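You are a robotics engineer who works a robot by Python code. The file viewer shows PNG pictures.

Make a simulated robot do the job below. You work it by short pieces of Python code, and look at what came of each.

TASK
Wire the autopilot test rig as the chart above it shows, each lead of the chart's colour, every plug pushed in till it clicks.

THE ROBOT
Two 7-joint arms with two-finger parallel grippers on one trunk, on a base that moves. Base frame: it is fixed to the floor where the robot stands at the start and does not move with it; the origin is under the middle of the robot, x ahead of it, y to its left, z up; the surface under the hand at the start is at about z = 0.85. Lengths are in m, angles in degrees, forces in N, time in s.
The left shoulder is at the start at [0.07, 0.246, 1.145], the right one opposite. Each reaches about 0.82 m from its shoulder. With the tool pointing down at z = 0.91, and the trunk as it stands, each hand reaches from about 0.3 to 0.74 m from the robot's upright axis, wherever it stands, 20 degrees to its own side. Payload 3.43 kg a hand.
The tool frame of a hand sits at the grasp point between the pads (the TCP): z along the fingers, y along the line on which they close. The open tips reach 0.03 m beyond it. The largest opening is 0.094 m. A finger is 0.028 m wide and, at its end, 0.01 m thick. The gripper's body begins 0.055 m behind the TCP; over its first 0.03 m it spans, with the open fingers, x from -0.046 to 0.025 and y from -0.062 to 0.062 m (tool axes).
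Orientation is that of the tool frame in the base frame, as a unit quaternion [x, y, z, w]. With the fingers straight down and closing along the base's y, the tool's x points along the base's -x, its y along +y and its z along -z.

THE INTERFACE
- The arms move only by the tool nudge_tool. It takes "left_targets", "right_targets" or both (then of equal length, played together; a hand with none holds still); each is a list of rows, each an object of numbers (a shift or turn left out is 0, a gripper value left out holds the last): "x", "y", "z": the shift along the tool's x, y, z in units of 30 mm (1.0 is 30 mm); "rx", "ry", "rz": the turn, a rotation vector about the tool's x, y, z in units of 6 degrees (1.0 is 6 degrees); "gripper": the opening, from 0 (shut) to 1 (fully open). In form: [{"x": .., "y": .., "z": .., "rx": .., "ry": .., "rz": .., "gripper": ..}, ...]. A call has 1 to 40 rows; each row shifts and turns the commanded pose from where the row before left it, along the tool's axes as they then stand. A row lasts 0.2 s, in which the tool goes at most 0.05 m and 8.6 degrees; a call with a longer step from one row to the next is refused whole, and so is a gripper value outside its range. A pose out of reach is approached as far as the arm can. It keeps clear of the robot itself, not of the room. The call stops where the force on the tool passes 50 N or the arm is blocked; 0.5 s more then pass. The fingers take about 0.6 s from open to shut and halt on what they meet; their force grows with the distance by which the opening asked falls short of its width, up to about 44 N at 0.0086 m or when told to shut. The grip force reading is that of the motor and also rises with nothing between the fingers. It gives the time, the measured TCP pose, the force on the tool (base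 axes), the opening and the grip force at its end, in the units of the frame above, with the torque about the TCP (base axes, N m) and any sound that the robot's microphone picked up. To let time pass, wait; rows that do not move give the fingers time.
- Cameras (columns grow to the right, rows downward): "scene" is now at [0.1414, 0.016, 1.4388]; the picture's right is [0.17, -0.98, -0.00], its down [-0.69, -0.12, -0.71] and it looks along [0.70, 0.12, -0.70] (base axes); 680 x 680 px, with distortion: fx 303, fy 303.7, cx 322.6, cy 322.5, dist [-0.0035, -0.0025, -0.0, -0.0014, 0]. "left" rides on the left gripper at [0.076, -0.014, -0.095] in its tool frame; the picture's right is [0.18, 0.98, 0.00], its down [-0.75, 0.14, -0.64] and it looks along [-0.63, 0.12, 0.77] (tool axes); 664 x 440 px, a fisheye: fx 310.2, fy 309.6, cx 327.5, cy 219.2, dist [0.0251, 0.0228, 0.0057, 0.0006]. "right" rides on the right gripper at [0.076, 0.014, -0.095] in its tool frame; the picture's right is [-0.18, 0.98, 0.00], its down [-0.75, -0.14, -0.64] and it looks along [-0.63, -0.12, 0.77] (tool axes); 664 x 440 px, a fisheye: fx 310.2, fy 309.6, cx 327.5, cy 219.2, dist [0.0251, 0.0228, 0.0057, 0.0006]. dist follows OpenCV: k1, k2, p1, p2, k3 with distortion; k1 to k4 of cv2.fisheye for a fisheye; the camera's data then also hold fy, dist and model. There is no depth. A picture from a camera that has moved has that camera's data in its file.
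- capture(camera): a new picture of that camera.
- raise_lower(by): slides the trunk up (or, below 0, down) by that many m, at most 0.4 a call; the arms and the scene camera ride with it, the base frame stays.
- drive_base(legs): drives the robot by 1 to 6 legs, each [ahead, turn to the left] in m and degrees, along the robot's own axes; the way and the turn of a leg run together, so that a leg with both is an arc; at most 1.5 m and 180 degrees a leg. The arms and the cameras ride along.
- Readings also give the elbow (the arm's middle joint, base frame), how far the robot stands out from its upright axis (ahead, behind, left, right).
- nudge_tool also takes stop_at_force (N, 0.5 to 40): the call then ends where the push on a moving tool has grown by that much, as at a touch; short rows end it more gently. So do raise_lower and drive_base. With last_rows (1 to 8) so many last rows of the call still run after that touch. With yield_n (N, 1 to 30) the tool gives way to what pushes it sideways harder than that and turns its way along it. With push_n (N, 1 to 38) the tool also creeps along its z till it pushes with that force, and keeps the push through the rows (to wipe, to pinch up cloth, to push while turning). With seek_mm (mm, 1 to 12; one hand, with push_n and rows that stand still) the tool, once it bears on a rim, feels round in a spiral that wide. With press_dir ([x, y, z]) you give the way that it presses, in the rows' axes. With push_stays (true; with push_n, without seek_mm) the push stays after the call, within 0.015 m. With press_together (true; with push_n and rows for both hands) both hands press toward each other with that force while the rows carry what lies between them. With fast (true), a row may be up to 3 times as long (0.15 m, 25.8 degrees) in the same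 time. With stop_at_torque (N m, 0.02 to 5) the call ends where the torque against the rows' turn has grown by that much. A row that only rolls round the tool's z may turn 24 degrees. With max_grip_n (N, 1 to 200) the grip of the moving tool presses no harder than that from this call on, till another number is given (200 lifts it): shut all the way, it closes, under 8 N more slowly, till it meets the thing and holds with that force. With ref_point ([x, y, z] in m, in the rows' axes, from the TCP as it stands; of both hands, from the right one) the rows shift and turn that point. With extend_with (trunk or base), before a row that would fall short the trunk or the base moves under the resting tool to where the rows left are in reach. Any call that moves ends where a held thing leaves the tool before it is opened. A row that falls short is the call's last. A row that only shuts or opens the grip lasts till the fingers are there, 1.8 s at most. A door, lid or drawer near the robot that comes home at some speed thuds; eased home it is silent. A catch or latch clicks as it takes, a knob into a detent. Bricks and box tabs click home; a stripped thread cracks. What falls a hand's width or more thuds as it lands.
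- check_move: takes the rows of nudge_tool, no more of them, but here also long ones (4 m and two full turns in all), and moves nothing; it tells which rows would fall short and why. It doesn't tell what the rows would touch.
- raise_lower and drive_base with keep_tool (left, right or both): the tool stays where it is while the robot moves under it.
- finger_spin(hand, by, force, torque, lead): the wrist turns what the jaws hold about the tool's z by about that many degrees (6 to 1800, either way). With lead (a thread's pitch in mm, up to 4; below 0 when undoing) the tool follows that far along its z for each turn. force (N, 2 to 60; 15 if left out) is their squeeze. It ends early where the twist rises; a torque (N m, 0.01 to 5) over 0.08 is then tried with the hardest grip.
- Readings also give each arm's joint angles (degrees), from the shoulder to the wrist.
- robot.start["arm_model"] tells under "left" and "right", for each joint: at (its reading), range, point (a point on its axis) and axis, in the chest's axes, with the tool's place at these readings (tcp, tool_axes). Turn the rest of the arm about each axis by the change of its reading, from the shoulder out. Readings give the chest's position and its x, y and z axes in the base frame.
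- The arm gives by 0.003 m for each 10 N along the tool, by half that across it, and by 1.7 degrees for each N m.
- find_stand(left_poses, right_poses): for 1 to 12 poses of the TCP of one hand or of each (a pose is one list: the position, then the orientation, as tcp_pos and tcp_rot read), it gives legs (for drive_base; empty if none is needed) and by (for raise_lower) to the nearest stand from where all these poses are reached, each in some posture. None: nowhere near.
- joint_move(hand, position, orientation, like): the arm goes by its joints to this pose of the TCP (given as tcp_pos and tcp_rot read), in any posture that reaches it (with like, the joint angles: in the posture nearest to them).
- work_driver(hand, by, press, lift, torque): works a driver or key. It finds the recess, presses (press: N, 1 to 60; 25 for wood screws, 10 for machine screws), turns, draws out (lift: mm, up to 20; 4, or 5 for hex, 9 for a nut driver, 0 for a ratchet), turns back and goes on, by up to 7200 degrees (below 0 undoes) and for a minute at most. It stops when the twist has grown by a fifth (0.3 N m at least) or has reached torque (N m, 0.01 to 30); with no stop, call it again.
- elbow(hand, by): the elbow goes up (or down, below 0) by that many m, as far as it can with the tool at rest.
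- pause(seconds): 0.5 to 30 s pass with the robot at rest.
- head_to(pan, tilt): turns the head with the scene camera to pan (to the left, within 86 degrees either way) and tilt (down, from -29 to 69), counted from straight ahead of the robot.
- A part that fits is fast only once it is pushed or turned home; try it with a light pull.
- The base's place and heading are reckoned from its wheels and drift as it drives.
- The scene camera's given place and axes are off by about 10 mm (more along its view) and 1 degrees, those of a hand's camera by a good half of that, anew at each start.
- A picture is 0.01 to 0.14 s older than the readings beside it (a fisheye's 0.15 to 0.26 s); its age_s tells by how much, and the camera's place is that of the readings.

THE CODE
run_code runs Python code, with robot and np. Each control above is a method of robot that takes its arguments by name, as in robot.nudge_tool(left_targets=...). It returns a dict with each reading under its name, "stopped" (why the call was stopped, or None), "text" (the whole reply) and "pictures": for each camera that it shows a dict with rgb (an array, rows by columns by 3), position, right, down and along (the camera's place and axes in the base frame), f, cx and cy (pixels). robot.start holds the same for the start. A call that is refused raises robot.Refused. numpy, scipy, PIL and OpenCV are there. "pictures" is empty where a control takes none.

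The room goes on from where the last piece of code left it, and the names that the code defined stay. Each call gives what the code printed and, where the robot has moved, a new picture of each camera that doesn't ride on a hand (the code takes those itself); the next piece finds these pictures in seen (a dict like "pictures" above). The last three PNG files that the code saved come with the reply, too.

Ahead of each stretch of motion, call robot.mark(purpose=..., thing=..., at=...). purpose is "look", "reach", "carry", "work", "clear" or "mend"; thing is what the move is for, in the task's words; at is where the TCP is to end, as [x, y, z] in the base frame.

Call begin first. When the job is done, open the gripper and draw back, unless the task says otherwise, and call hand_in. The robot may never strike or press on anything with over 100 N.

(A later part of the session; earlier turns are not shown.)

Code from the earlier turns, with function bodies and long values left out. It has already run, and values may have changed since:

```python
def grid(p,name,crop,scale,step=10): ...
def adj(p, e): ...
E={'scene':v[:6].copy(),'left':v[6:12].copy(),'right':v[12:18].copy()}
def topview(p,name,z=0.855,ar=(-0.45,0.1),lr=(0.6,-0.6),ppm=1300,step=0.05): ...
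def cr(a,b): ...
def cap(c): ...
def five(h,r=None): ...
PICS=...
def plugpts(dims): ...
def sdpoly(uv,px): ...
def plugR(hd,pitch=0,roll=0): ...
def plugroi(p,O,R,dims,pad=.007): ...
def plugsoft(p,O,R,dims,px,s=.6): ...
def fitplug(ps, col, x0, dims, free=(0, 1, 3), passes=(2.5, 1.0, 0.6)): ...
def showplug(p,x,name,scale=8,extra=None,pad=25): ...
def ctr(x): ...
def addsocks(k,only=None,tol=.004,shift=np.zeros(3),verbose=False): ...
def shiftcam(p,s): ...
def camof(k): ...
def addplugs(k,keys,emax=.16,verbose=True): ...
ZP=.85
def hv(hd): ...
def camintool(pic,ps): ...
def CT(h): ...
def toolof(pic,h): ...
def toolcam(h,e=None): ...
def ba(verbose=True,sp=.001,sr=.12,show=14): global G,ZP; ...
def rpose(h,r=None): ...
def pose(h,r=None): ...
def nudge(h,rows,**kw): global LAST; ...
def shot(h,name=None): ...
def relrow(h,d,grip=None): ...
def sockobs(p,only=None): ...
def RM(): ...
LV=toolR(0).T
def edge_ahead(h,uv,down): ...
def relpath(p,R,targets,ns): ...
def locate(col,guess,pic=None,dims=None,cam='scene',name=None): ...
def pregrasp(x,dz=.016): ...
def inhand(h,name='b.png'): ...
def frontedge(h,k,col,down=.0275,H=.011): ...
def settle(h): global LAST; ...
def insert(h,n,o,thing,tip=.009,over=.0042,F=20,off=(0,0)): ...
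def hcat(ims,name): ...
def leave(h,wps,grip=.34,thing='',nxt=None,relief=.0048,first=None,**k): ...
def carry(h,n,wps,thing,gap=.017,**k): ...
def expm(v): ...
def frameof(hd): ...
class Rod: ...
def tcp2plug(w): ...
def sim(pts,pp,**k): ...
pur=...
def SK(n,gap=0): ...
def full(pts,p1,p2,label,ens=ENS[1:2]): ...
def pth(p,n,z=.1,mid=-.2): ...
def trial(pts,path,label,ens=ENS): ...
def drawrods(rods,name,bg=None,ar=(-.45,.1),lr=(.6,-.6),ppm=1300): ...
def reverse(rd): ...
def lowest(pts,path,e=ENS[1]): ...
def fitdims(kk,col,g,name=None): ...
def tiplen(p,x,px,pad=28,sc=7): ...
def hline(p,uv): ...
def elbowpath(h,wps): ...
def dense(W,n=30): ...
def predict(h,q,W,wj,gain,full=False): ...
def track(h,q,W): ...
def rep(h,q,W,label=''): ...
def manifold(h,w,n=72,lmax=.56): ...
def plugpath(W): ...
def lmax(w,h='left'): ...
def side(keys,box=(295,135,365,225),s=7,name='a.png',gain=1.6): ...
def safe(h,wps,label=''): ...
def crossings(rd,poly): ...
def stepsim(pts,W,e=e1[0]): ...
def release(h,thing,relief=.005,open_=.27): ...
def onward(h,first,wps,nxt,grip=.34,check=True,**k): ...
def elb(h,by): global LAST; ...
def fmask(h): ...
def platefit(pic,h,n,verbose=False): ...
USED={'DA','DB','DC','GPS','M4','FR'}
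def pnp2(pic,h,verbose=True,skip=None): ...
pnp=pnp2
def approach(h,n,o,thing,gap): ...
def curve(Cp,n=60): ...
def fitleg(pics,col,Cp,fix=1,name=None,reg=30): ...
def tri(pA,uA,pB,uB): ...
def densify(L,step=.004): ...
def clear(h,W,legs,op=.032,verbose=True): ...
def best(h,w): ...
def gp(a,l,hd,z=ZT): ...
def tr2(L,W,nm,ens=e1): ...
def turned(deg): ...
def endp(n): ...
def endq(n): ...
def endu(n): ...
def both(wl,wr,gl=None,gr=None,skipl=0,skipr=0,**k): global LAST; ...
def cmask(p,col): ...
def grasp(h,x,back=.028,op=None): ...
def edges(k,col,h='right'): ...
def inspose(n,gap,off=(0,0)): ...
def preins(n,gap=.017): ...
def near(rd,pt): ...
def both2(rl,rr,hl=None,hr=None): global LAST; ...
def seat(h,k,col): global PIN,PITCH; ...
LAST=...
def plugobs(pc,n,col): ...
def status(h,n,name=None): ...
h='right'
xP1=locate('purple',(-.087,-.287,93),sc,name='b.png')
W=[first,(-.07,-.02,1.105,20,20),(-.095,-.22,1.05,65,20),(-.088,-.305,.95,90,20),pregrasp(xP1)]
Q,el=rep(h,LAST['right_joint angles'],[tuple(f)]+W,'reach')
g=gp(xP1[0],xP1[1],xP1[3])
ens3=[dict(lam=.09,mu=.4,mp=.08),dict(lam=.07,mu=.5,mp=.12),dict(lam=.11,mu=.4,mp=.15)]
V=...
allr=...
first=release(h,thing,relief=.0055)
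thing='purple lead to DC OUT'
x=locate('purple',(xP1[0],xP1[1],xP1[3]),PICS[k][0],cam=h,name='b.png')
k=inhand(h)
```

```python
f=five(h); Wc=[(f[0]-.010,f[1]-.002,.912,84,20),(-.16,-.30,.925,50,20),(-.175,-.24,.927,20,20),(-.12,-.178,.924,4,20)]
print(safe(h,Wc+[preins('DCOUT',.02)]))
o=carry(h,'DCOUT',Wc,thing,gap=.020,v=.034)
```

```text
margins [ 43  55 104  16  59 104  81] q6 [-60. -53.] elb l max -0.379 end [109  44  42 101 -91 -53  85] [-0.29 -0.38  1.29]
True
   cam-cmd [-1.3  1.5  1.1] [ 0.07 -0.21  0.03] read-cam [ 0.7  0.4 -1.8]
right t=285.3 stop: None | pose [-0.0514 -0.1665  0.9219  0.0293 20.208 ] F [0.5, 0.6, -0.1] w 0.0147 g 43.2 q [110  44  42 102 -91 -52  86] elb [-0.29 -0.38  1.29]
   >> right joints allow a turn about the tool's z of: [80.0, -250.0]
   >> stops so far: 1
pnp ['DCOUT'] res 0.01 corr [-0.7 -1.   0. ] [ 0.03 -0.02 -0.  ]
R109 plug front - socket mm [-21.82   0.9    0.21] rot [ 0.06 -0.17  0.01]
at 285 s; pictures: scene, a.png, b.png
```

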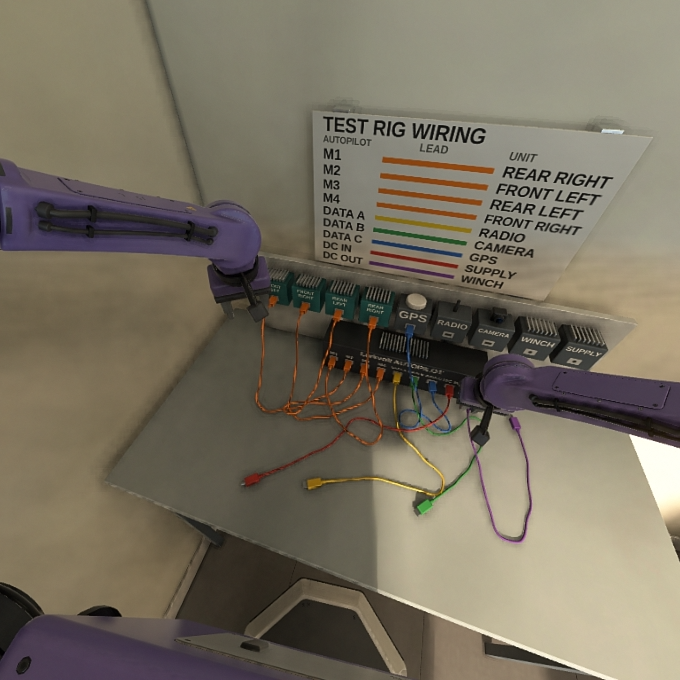

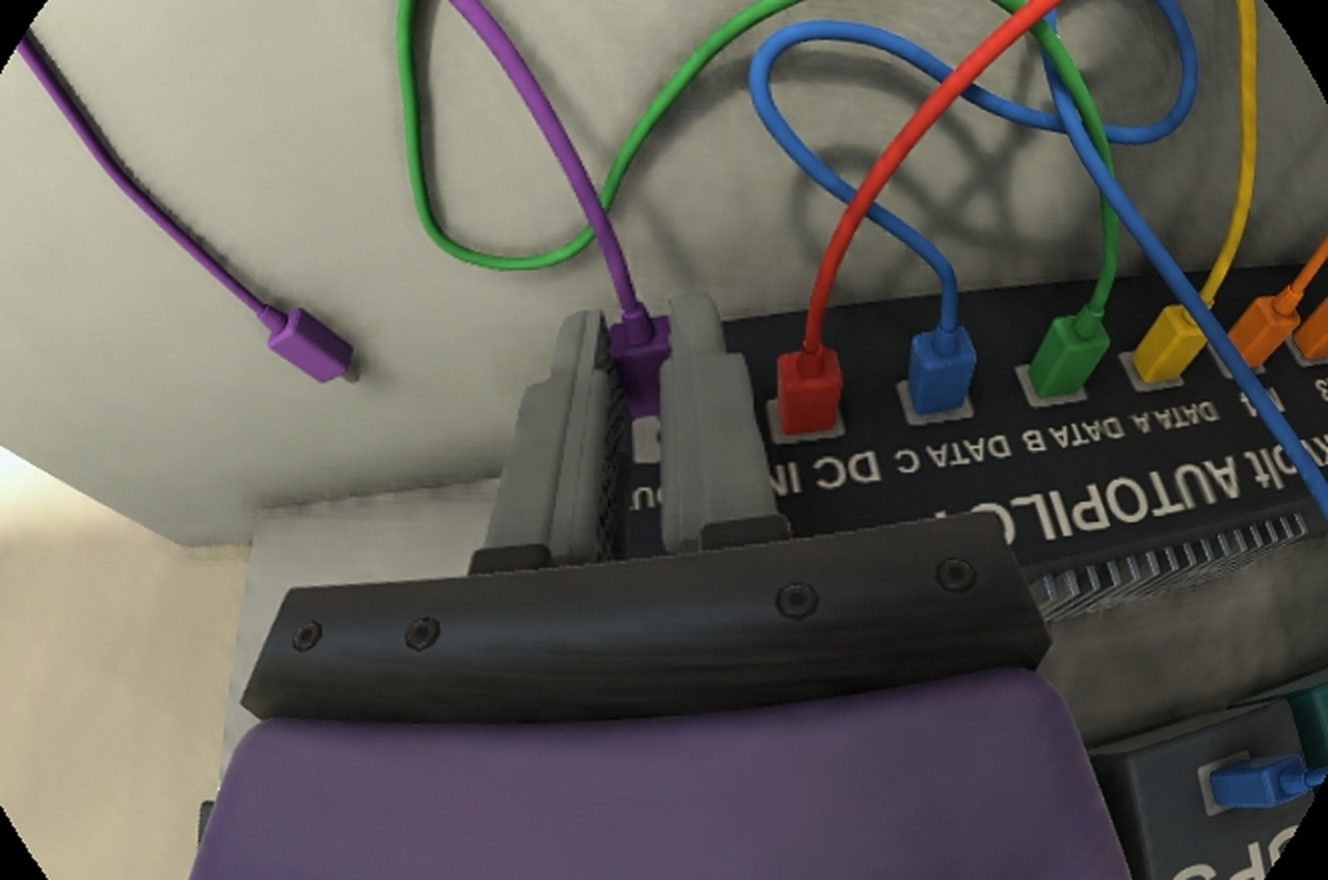

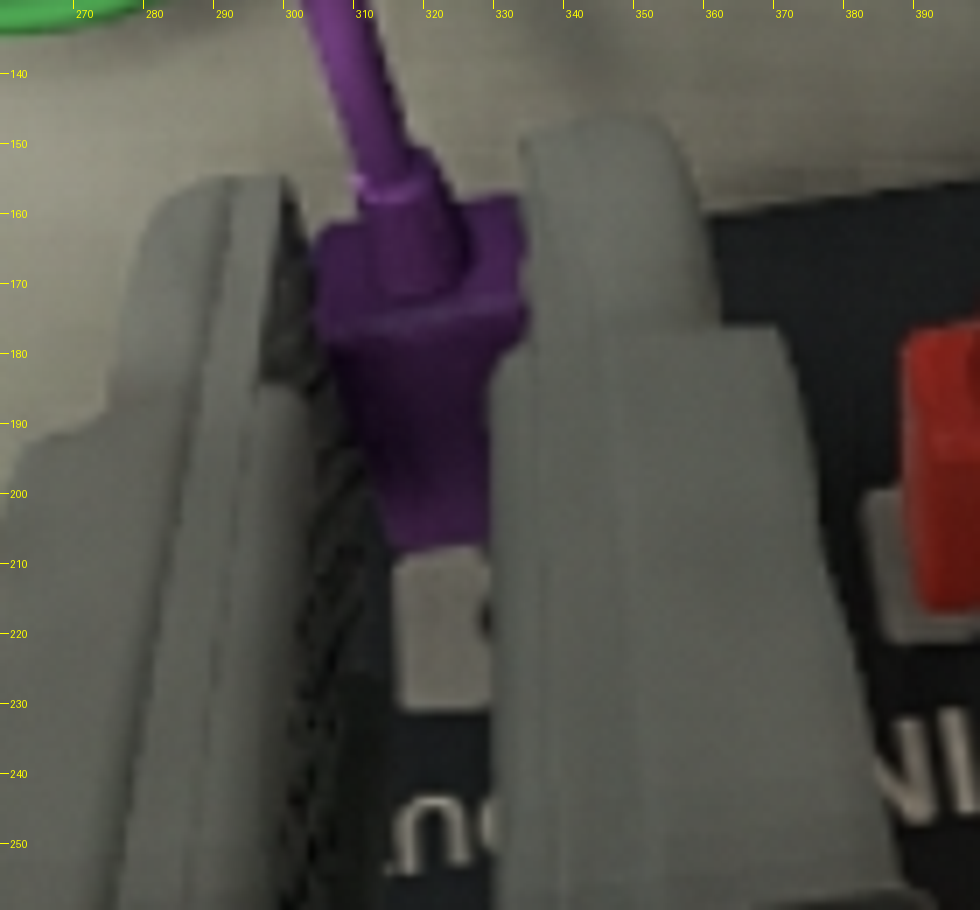

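```python
pc=pnp(PICS[o[3]][0],h,verbose=False)[2]
for n,c in(('DCIN','red'),('DC','blue'),('DB','green')): print(n,plugobs(pc,n,c))
o=approach(h,'DCOUT',o,thing,.015); grid(PICS[o[3]][0],'b.png',(260,130,400,260),7,10)
r_=pnp(PICS[o[3]][0],h,verbose=False); pc=r_[2] if r_ else adj(PICS[o[3]][0],E[h])
for n,c in(('DCIN','red'),('DC','blue'),('DB','green')): print(n,plugobs(pc,n,c))
```

```text
DCIN (array([ 0.59, -0.14]), 0.14)
DC (array([-1.26, -1.28]), 0.25)
DB (array([ 0.93, -0.92]), 0.21)
   cam-cmd [-0.2 -0.1  0.2] [ 0.03 -0.21  0.08] read-cam [-0.9  1.  -0.7]
right t=286.6 stop: None | pose [-0.0447 -0.1674  0.922   0.102  20.2481] F [0.3, 0.8, 0.4] w 0.0147 g 43.7 q [109  44  43 100 -90 -53  84] elb [-0.29 -0.38  1.29]
   >> right joints allow a turn about the tool's z of: [210.0, -250.0]
   >> stops so far: 1
pnp ['DCOUT'] res 0.01 corr [-0.4 -0.8 -0. ] [ 0.03 -0.01 -0.  ]
R110 plug front - socket mm [-14.97   0.31   0.5 ] rot [ 0.04 -0.22  0.09] 
DCIN (array([ 0.82, -0.27]), 0.14)
DC (array([-0.76, -1.48]), 0.23)
DB (array([ 1.56, -1.01]), 0.21)
at 287 s; pictures: scene, b.png
```

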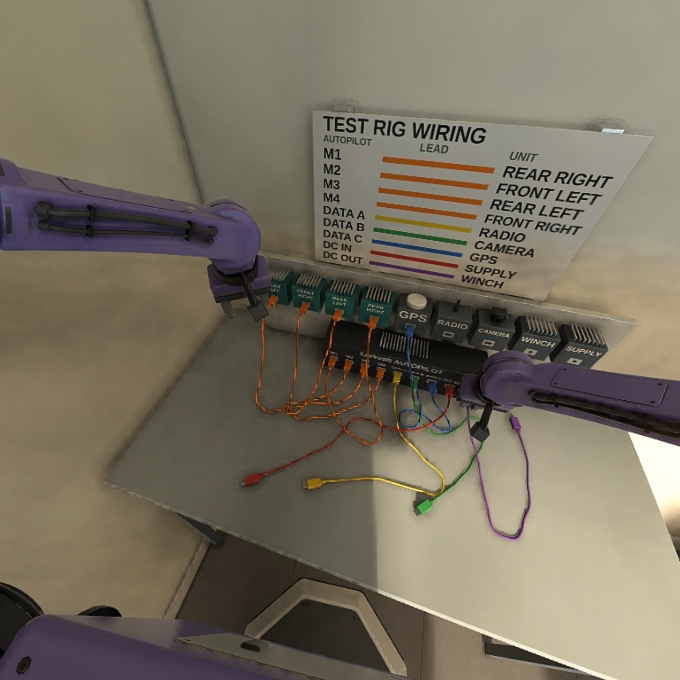

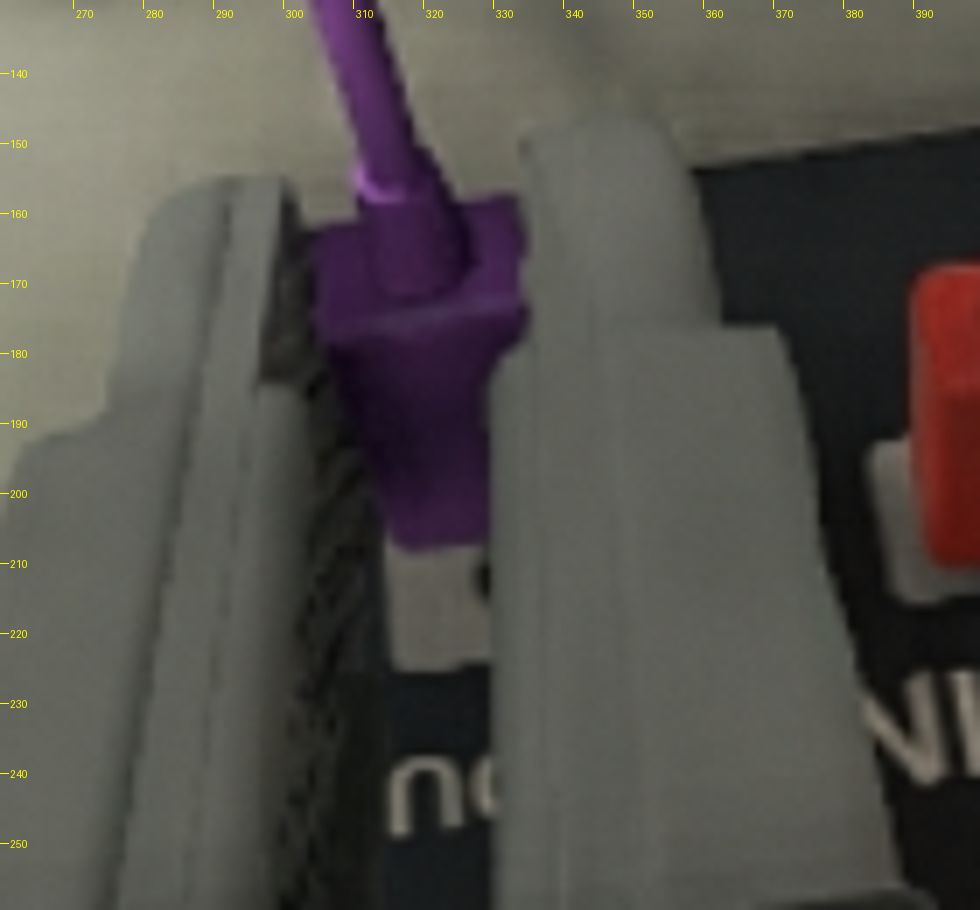

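```python
o=insert(h,'DCOUT',o,thing,tip=.010,over=.007,F=22)
```

```text
cam-cmd [-7.7  0.3  0.1] [0.01 0.81 0.11] read-cam [ 1.1 -0.1 -1.2]
right t=290.0 stop: None | pose [-0.0303 -0.1673  0.9217  0.1174 19.221 ] F [-13.5, -1.7, 2.5] w 0.0147 g 44.3 q [107  41  44  95 -85 -53  79] elb [-0.28 -0.37  1.28]
   >> right joints allow a turn about the tool's z of: [90.0, -250.0]
   >> heard: snap
   >> stops so far: 1
no sockets
R111 plug front - socket mm [-0.55  0.73  0.51] rot [0.02 0.78 0.12] (by pose only)
at 290 s; pictures: scene, b.png
```

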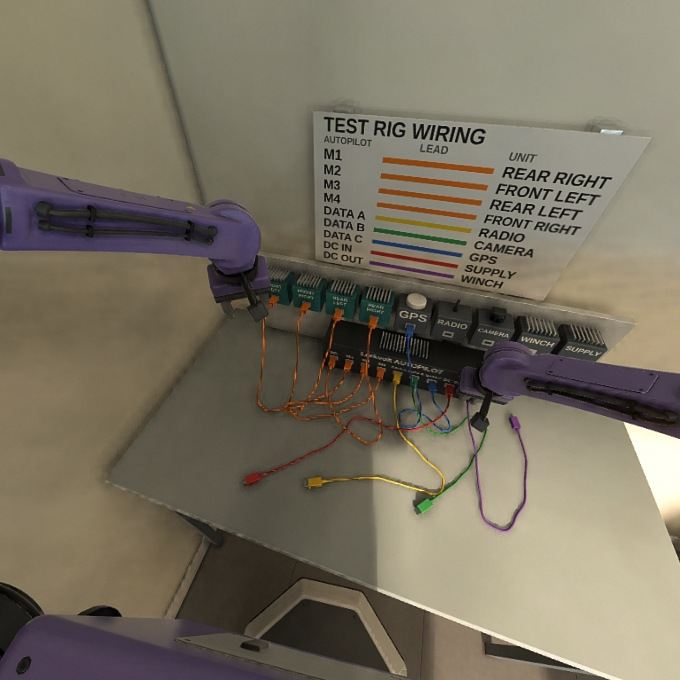

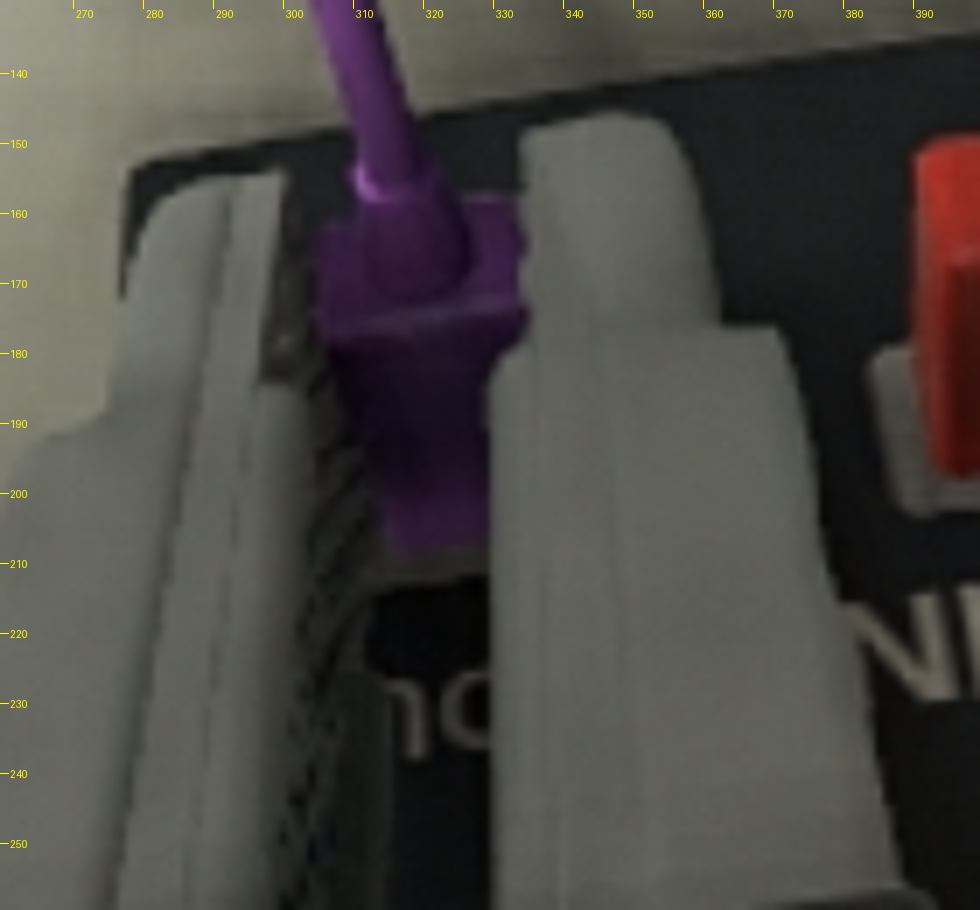

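```python
USED.add('DCOUT'); sc=cap('scene')
xP2=locate('purple',(-.015,-.278,15),sc); k=shot(h); xb=locate('purple',(xP2[0],xP2[1],xP2[3]),PICS[k][0],cam=h,name='b.png')
topview(adj(sc,E['scene']),'a.png',ZP,(-.42,.06),(.35,-.45),1500)
f=five(h); first=(f[0]-.0215,f[1],f[2]+.036,f[3],f[4]); pg=pregrasp(xP2)
W=[first,(-.06,-.225,.955,xP2[3]/2,20),(pg[0]-.002,pg[1]+.005,.925,xP2[3],20),pg]
Q,el=rep(h,LAST['right_joint angles'],[tuple(f)]+W,'reach')
g=gp(xP2[0],xP2[1],xP2[3])
Wc=[(g[0]-.008,g[1],.92,g[3],20),(-.07,-.27,1.0,5,20),(-.06,-.254,1.05,0,20)]
rep(h,Q[-1],[g]+Wc+[preins('WINCH',.02),preins('WINCH',-.005)],'carry'); print(g)
```

```text
plug purple [-0.0177 -0.2838] head 11.1 err 0.20
plug purple [-0.0183 -0.2844] head 13.1 err 0.08
reach margins [ 54  64 103  38  78 107  90] q6 [-57. -44.] elb l max -0.368 end [108  61  40  96 -86 -44  47] [-0.35 -0.44  1.26]
carry margins [ 40  76 101  34  77  93 103] q6 [-71. -42.] elb l max -0.415 end [122  53  46  91 -66 -68  59] [-0.34 -0.42  1.32]
(np.float64(-0.04520922625549672), np.float64(-0.28916666401222385), 0.883, np.float64(11.1014549596608), 20)
at 290 s; pictures: b.png, a.png
```

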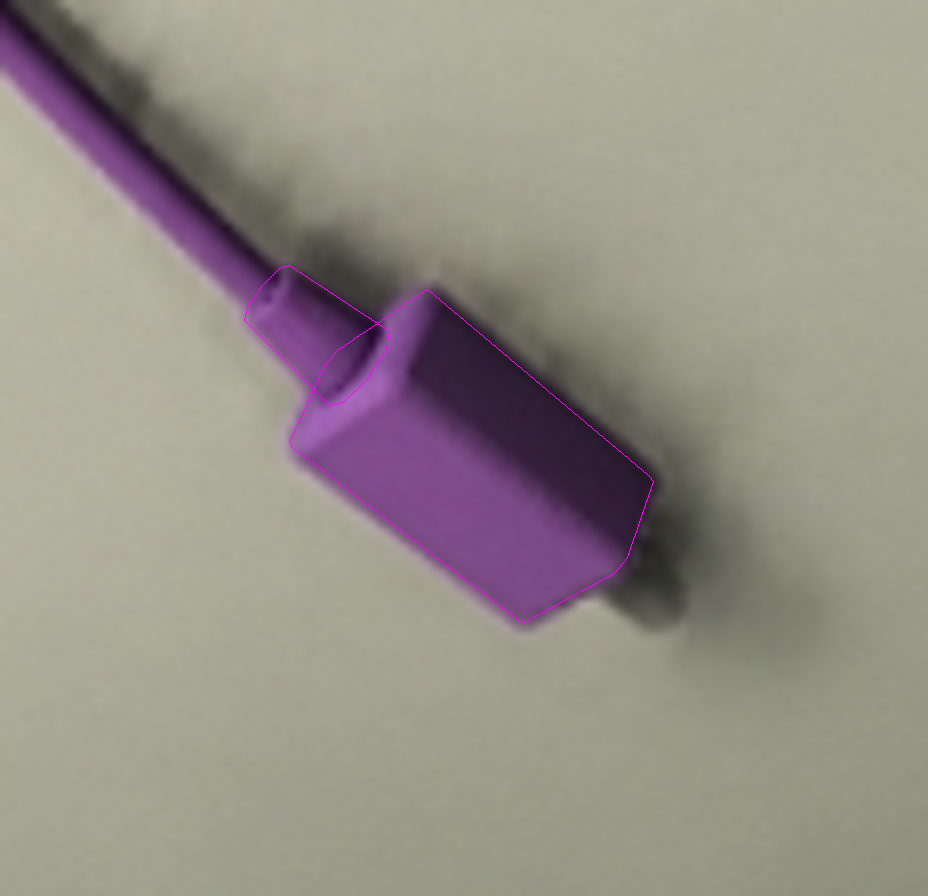

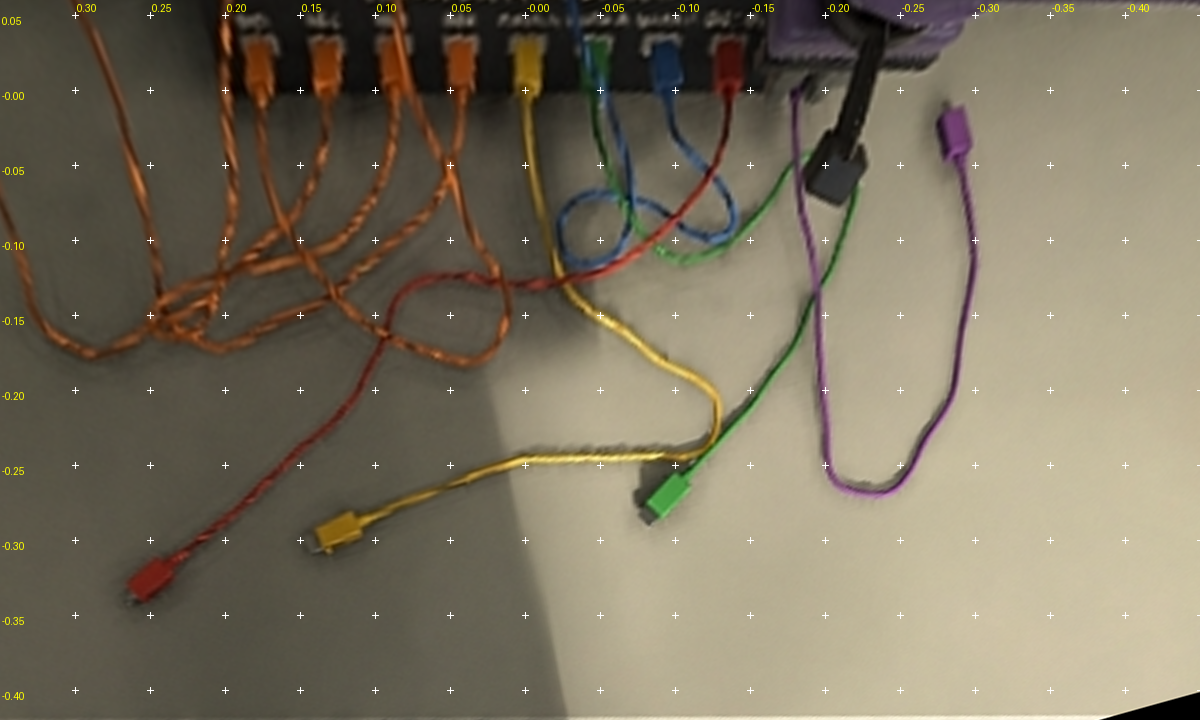

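```python
xP2=xb; pg=pregrasp(xP2); first=release(h,thing,relief=.0055)
thing='purple lead from DC OUT to WINCH'
onward(h,first,[(-.06,-.225,.958,xP2[3]/2,20),(pg[0]-.002,pg[1]+.005,.928,xP2[3],20),pg],thing,grip=.34)
k=shot(h,'a.png'); x=locate('purple',(xP2[0],xP2[1],xP2[3]),PICS[k][0],cam=h,name='b.png')
```

```text
cam-cmd [ 7.6  0.1 -3. ] [-0.45 -0.59 -0.44] read-cam [ 1.5 -1.1  1.7]
 margins [ 53  64 103  37  77 108  90] q6 [-56. -44.] elb l max -0.367 end [108  61  40  96 -85 -44  43] [-0.35 -0.45  1.26]
   cam-cmd [ 0.3 -1.1  0.3] [0.2  0.09 0.24] read-cam [-0.1  0.1 -0.2]
right t=293.1 stop: None | pose [-0.0453 -0.2919  0.8993 13.3483 19.9547] F [-0.4, 0.6, -0.2] w 0.0316 g 0.0 q [109  62  39  96 -84 -44  42] elb [-0.35 -0.45  1.27]
   >> right joints allow a turn about the tool's z of: [130.0, -210.0]
   >> stops so far: 1
plug purple [-0.0161 -0.2825] head 13.5 err 0.07
at 293 s; pictures: scene, a.png, b.png
```

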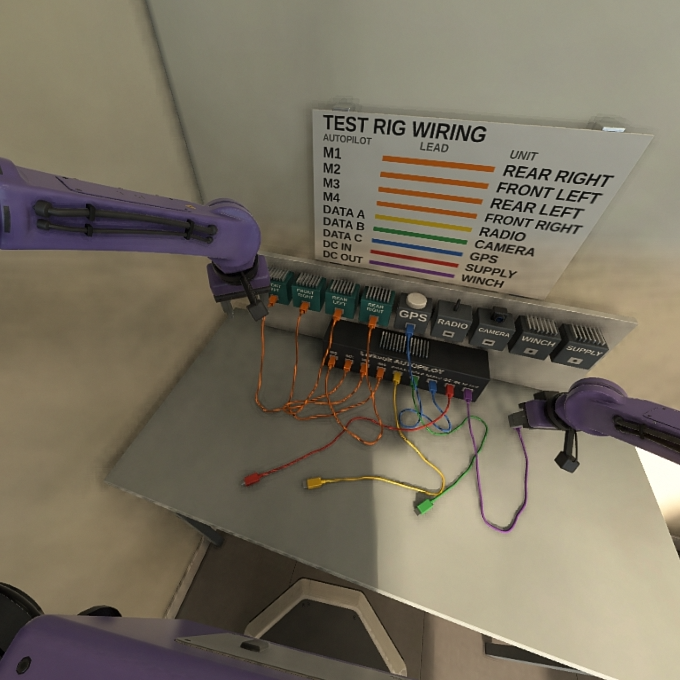

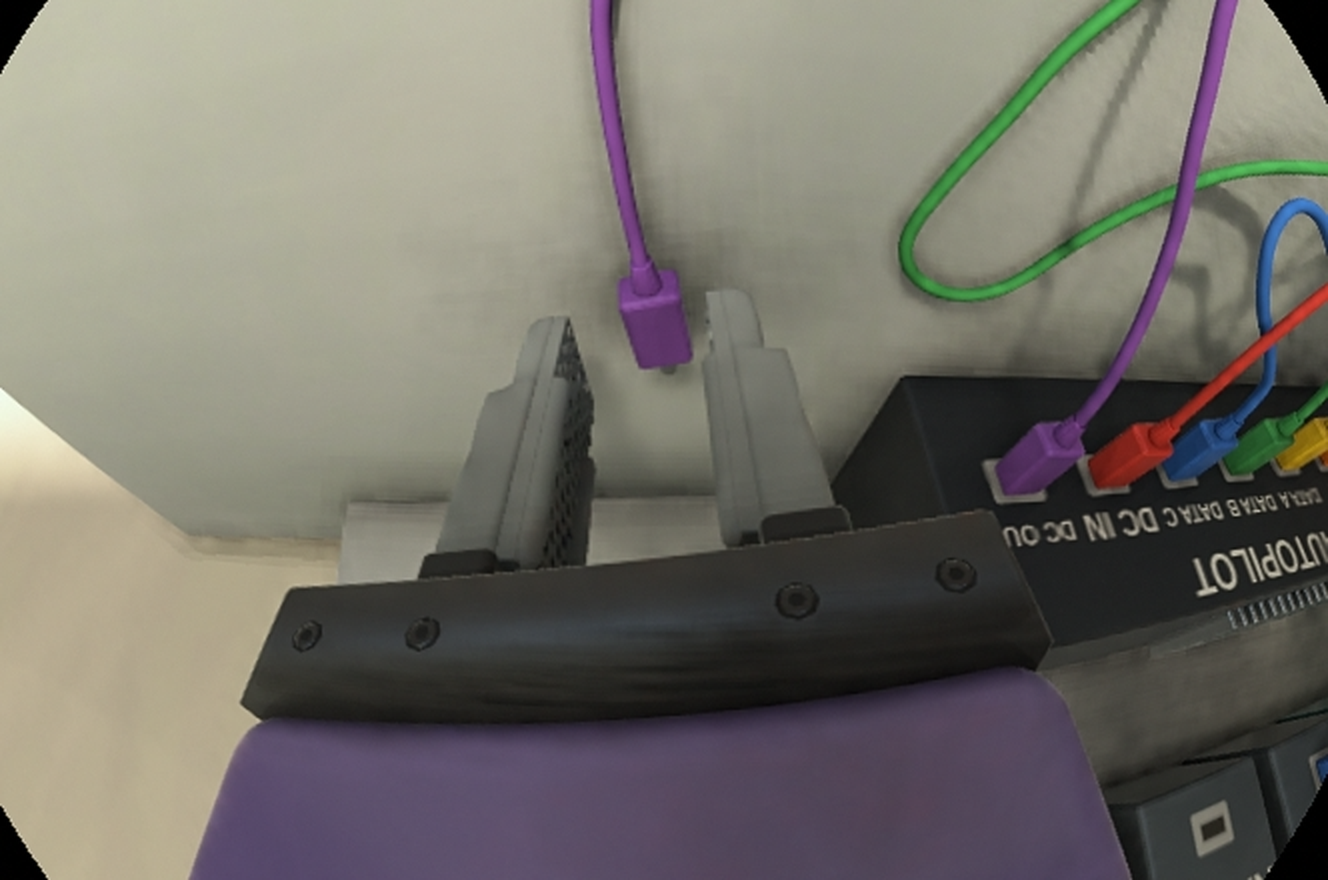

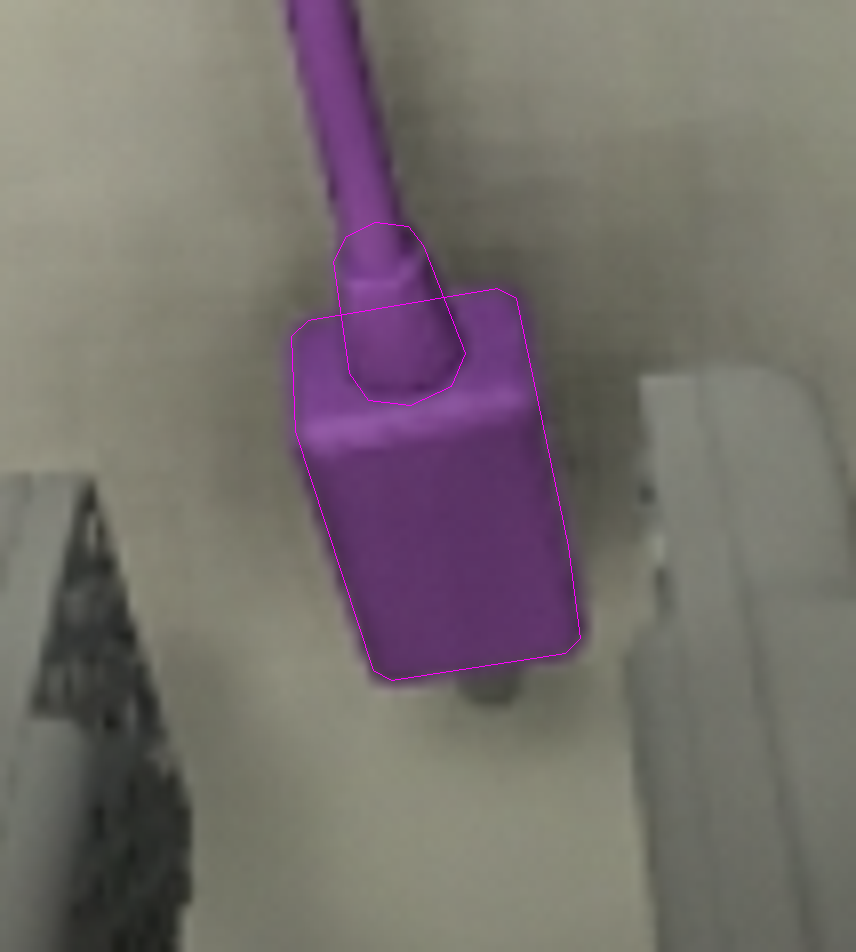

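```python
grasp(h,x,back=.028); settle(h); k=inhand(h); seat(h,k,'purple'); print(np.round(five(h),4))
```

```text
cam-cmd [0.2 0.2 7.7] [-0.23 -0.09 -0.24] read-cam [ 1.7  0.9 -0.8]
right t=296.1 stop: None | pose [-0.0432 -0.2888  0.8851 13.2808 20.033 ] F [-0.2, 0.4, -1.0] w 0.0147 g 43.8 q [107  59  38  95 -86 -41  44] elb [-0.34 -0.44  1.26]
   >> right joints allow a turn about the tool's z of: [250.0, -210.0]
   >> a touch in row 9; it went on from row 11
   >> stops so far: 1
front 0.0249 rear -0.0009 len 0.0258 -> pitch 0.0 [ 0.0253  0.     -0.0278]
[-0.043  -0.2886  0.8853 13.2859 20.0368]
at 297 s; pictures: scene, b.png
```

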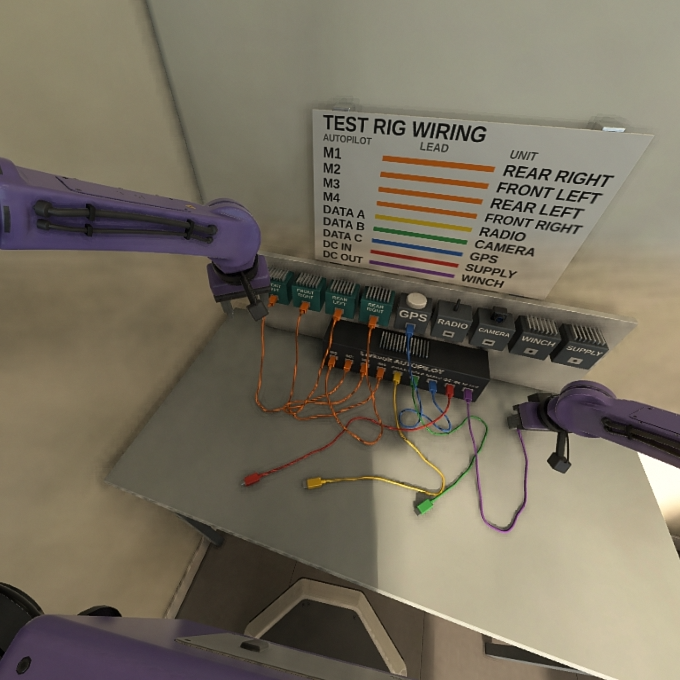

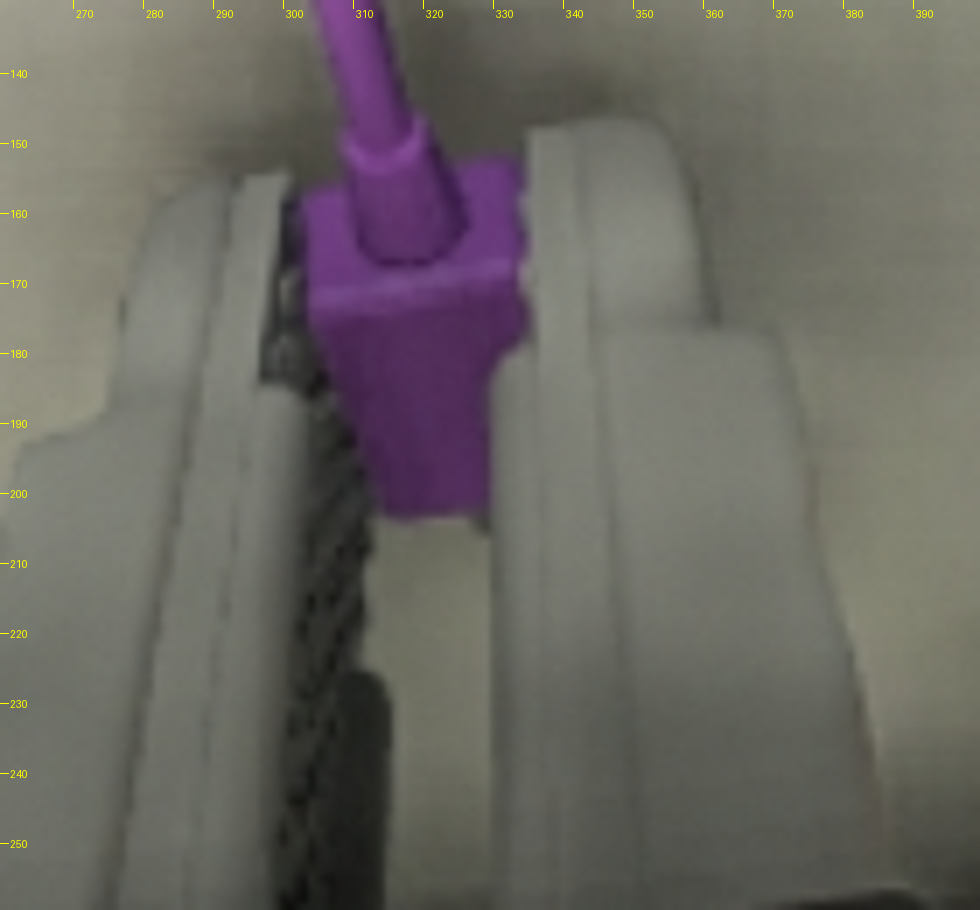

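```python
print(k)
for kk in ['R108','R109','R110',k]: print(kk,np.round(edges(kk,'purple'),4))
pc=adj(PICS[k][0],E[h]); 
for n,c in(('DCOUT','purple'),('DCIN','red')): print(n,plugobs(pc,n,c))
print(pnp(PICS[k][0],h) is not None)
kk='R%d'%(int(k[1:])-1); pc=adj(PICS[kk][0],E[h])
for n,c in(('DCOUT','purple'),('DCIN','red')): print(kk,n,plugobs(pc,n,c))
print(pnp(PICS[kk][0],h) is not None)
```

```text
R114
R108 [207.7691 157.7702   0.0298   0.0032   0.0266  -1.5459]
R109 [207.5163 158.1273   0.0295   0.0035   0.026   -1.5431]
R110 [207.4044 158.2738   0.0294   0.0036   0.0258  -1.5419]
R114 [202.7169 152.0085   0.0249  -0.0009   0.0258  -1.492 ]
DCOUT (array([1.74, 1.08]), 0.2)
DCIN (array([2.06, 2.06]), 0.23)
no sockets
False
R113 DCOUT (array([1.88, 0.32]), 0.18)
R113 DCIN (array([2.2 , 1.21]), 0.24)
pnp ['RADIO'] res 0.01 corr [-0.1 -0.2  0.3] [ 0.01 -0.02 -0.  ]
True
at 297 s; pictures: none, as the robot has not moved
```

```python
PIN=LV@np.array([.0260,0,-.0283]); f=five(h)
Wc=[(f[0]-.004,f[1]+.001,.92,f[3]-1,20),(-.055,-.272,1.0,6,20),(-.045,-.256,1.048,1,20)]
print(safe(h,Wc+[preins('WINCH',.02)]))
o=carry(h,'WINCH',Wc,thing,gap=.020,v=.034)
```

```text
margins [ 40  78 104  37  78  96 106] q6 [-68. -41.] elb l max -0.428 end [127  55  43  97 -67 -68  63] [-0.35 -0.43  1.33]
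True
   cam-cmd [ 0.5 -1.1 -0.1] [0.17 0.01 0.22] read-cam [-0.8  1.   0.3]
right t=299.1 stop: None | pose [-0.0103 -0.2531  1.0573  0.2216 19.9948] F [0.4, -0.3, 0.0] w 0.0147 g 43.9 q [127  56  43  97 -68 -67  62] elb [-0.35 -0.43  1.32]
   >> right joints allow a turn about the tool's z of: [200.0, -240.0]
   >> stops so far: 1
pnp ['RADIO', 'CAM', 'WINCH', 'SUPPLY'] res 0.12 corr [-0.2 -1.1 -0.1] [ 0.03 -0.04 -0.04]
R115 plug front - socket mm [-20.24  -1.1   -1.  ] rot [0.12 0.04 0.21]
at 299 s; pictures: scene, a.png, b.png
```

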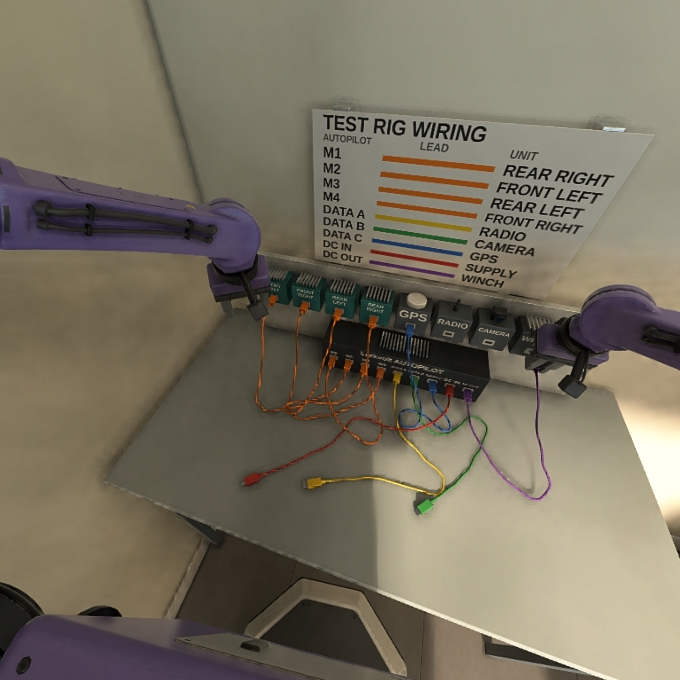

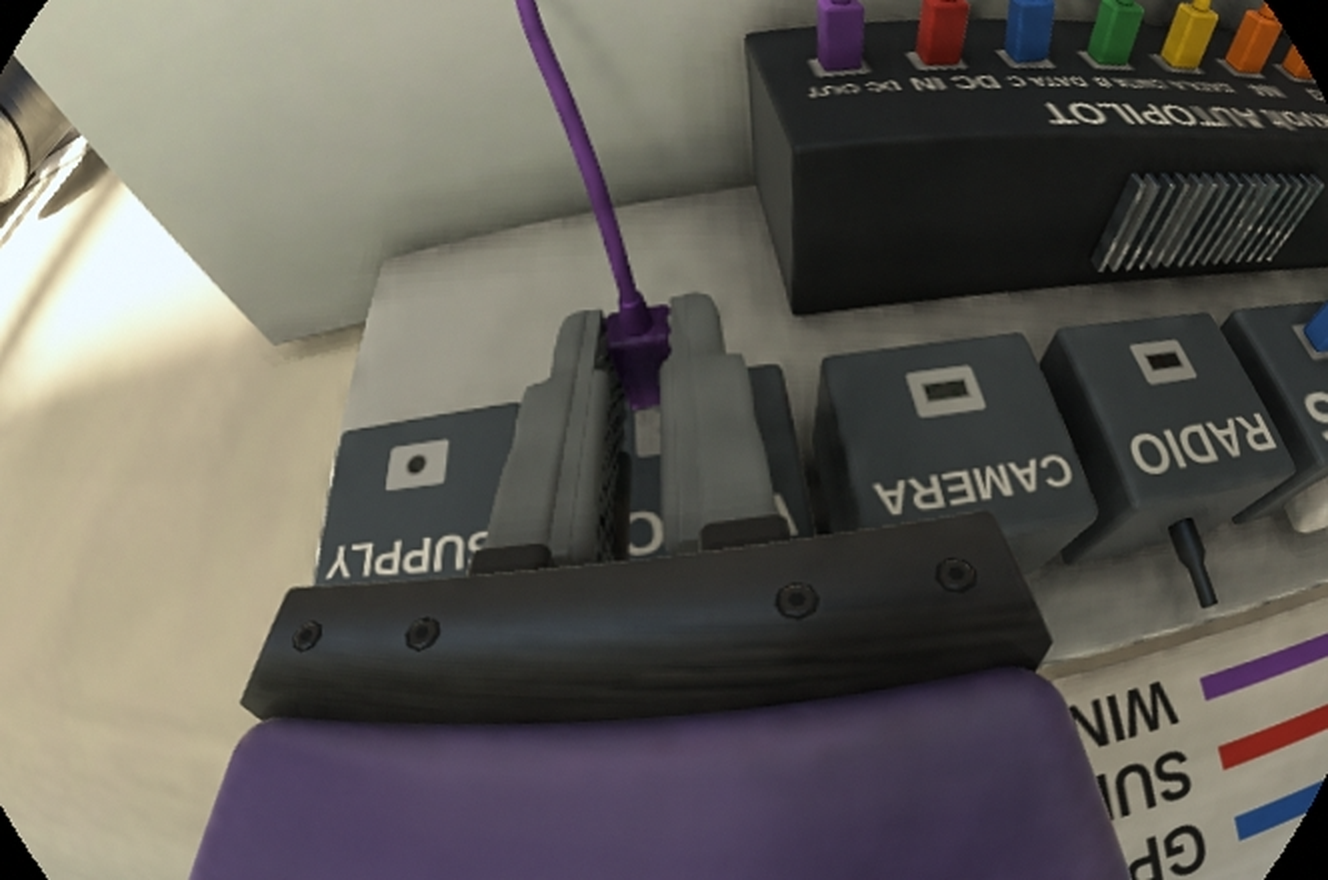

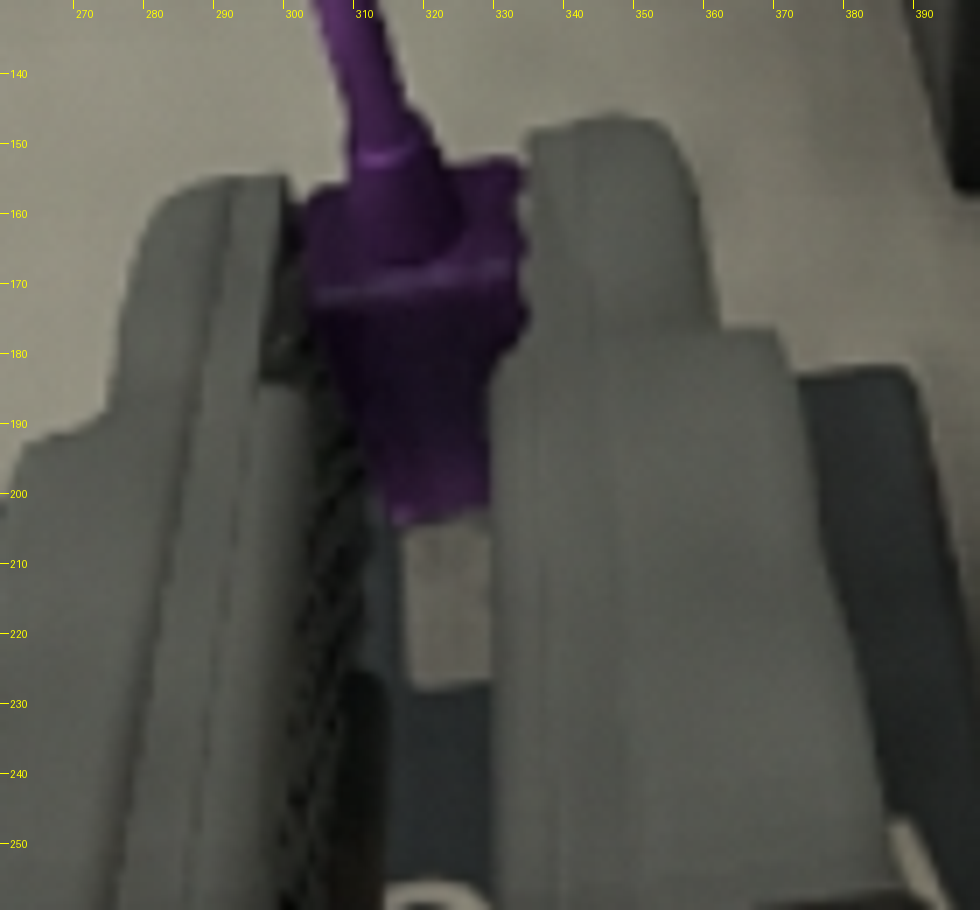

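```python
o=approach(h,'WINCH',o,thing,.015)
if np.abs(o[2][1:]).max()<.0012: o=insert(h,'WINCH',o,thing,tip=.010,over=.007,F=22)
```

```text
cam-cmd [-0.6 -0.4 -1. ] [ 0.11 -0.    0.18] read-cam [1.3 2.4 0.3]
right t=300.6 stop: None | pose [-0.0056 -0.2523  1.0573  0.1906 20.037 ] F [-0.5, -0.3, -0.4] w 0.0147 g 44.0 q [126  54  43  96 -67 -67  61] elb [-0.34 -0.42  1.32]
   >> right joints allow a turn about the tool's z of: [200.0, -240.0]
   >> stops so far: 1
pnp ['RADIO', 'CAM', 'SUPPLY'] res 0.03 corr [0.6 0.1 0.9] [-0.01  0.02 -0.06]
R116 plug front - socket mm [-13.95   0.34  -0.32] rot [ 0.11 -0.04  0.23] 
   cam-cmd [-5.9  1.3  0. ] [-0.14  0.45 -0.1 ] read-cam [ 1.1  0.1 -0.9]
right t=304.0 stop: None | pose [ 0.0094 -0.2511  1.0576 -0.1408 19.5415] F [-13.0, -3.5, 1.5] w 0.0147 g 44.3 q [124  51  44  90 -64 -67  59] elb [-0.33 -0.41  1.33]
   >> right joints allow a turn about the tool's z of: [190.0, -230.0]
   >> heard: snap
   >> stops so far: 1
pnp ['RADIO', 'CAM', 'SUPPLY'] res 0.03 corr [-0.5 -0.4  0.5] [ 0.02 -0.03  0.1 ]
R117 plug front - socket mm [-0.02  0.14 -0.57] rot [-0.02  0.47 -0.21]
at 304 s; pictures: scene, b.png
```

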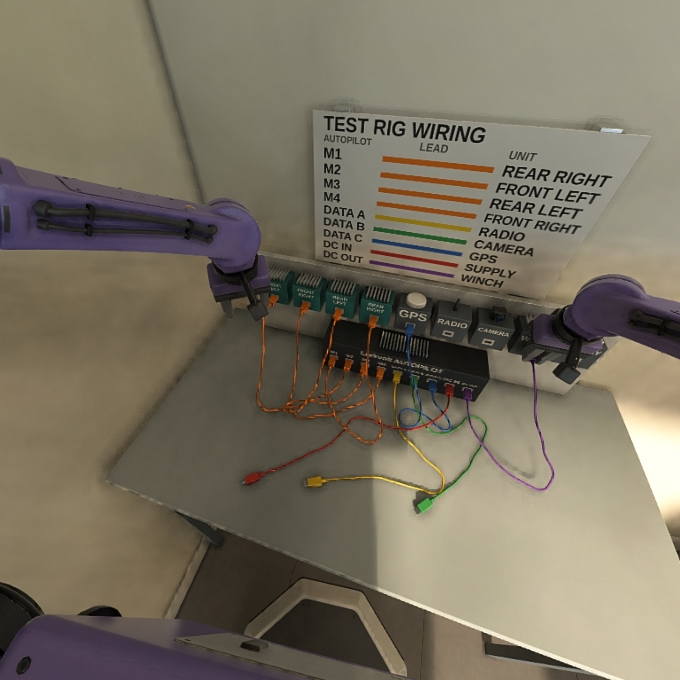

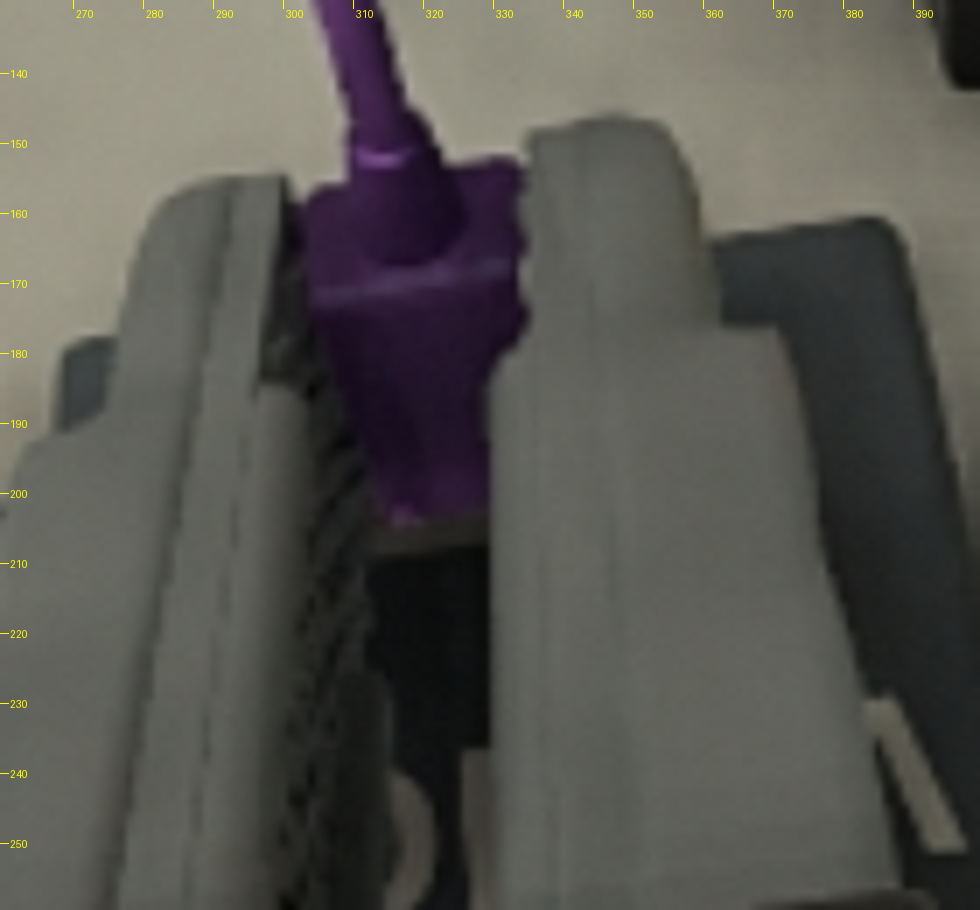

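```python
USED.add('WINCH'); sc=cap('scene')
xR=locate('red',(-.336,.259,130),sc,name='b.png'); xY=locate('yellow',(-.301,.136,112),sc); xG=locate('green',(-.28,-.086,135),sc)
topview(adj(sc,E['scene']),'a.png',ZP,(-.42,.06),(.35,-.45),1600)
```

```text
plug red [-0.3351  0.2595] head 129.3 err 0.19
plug yellow [-0.3001  0.1363] head 114.6 err 0.23
plug green [-0.2791 -0.0854] head 135.4 err 0.14
at 304 s; pictures: b.png, a.png
```

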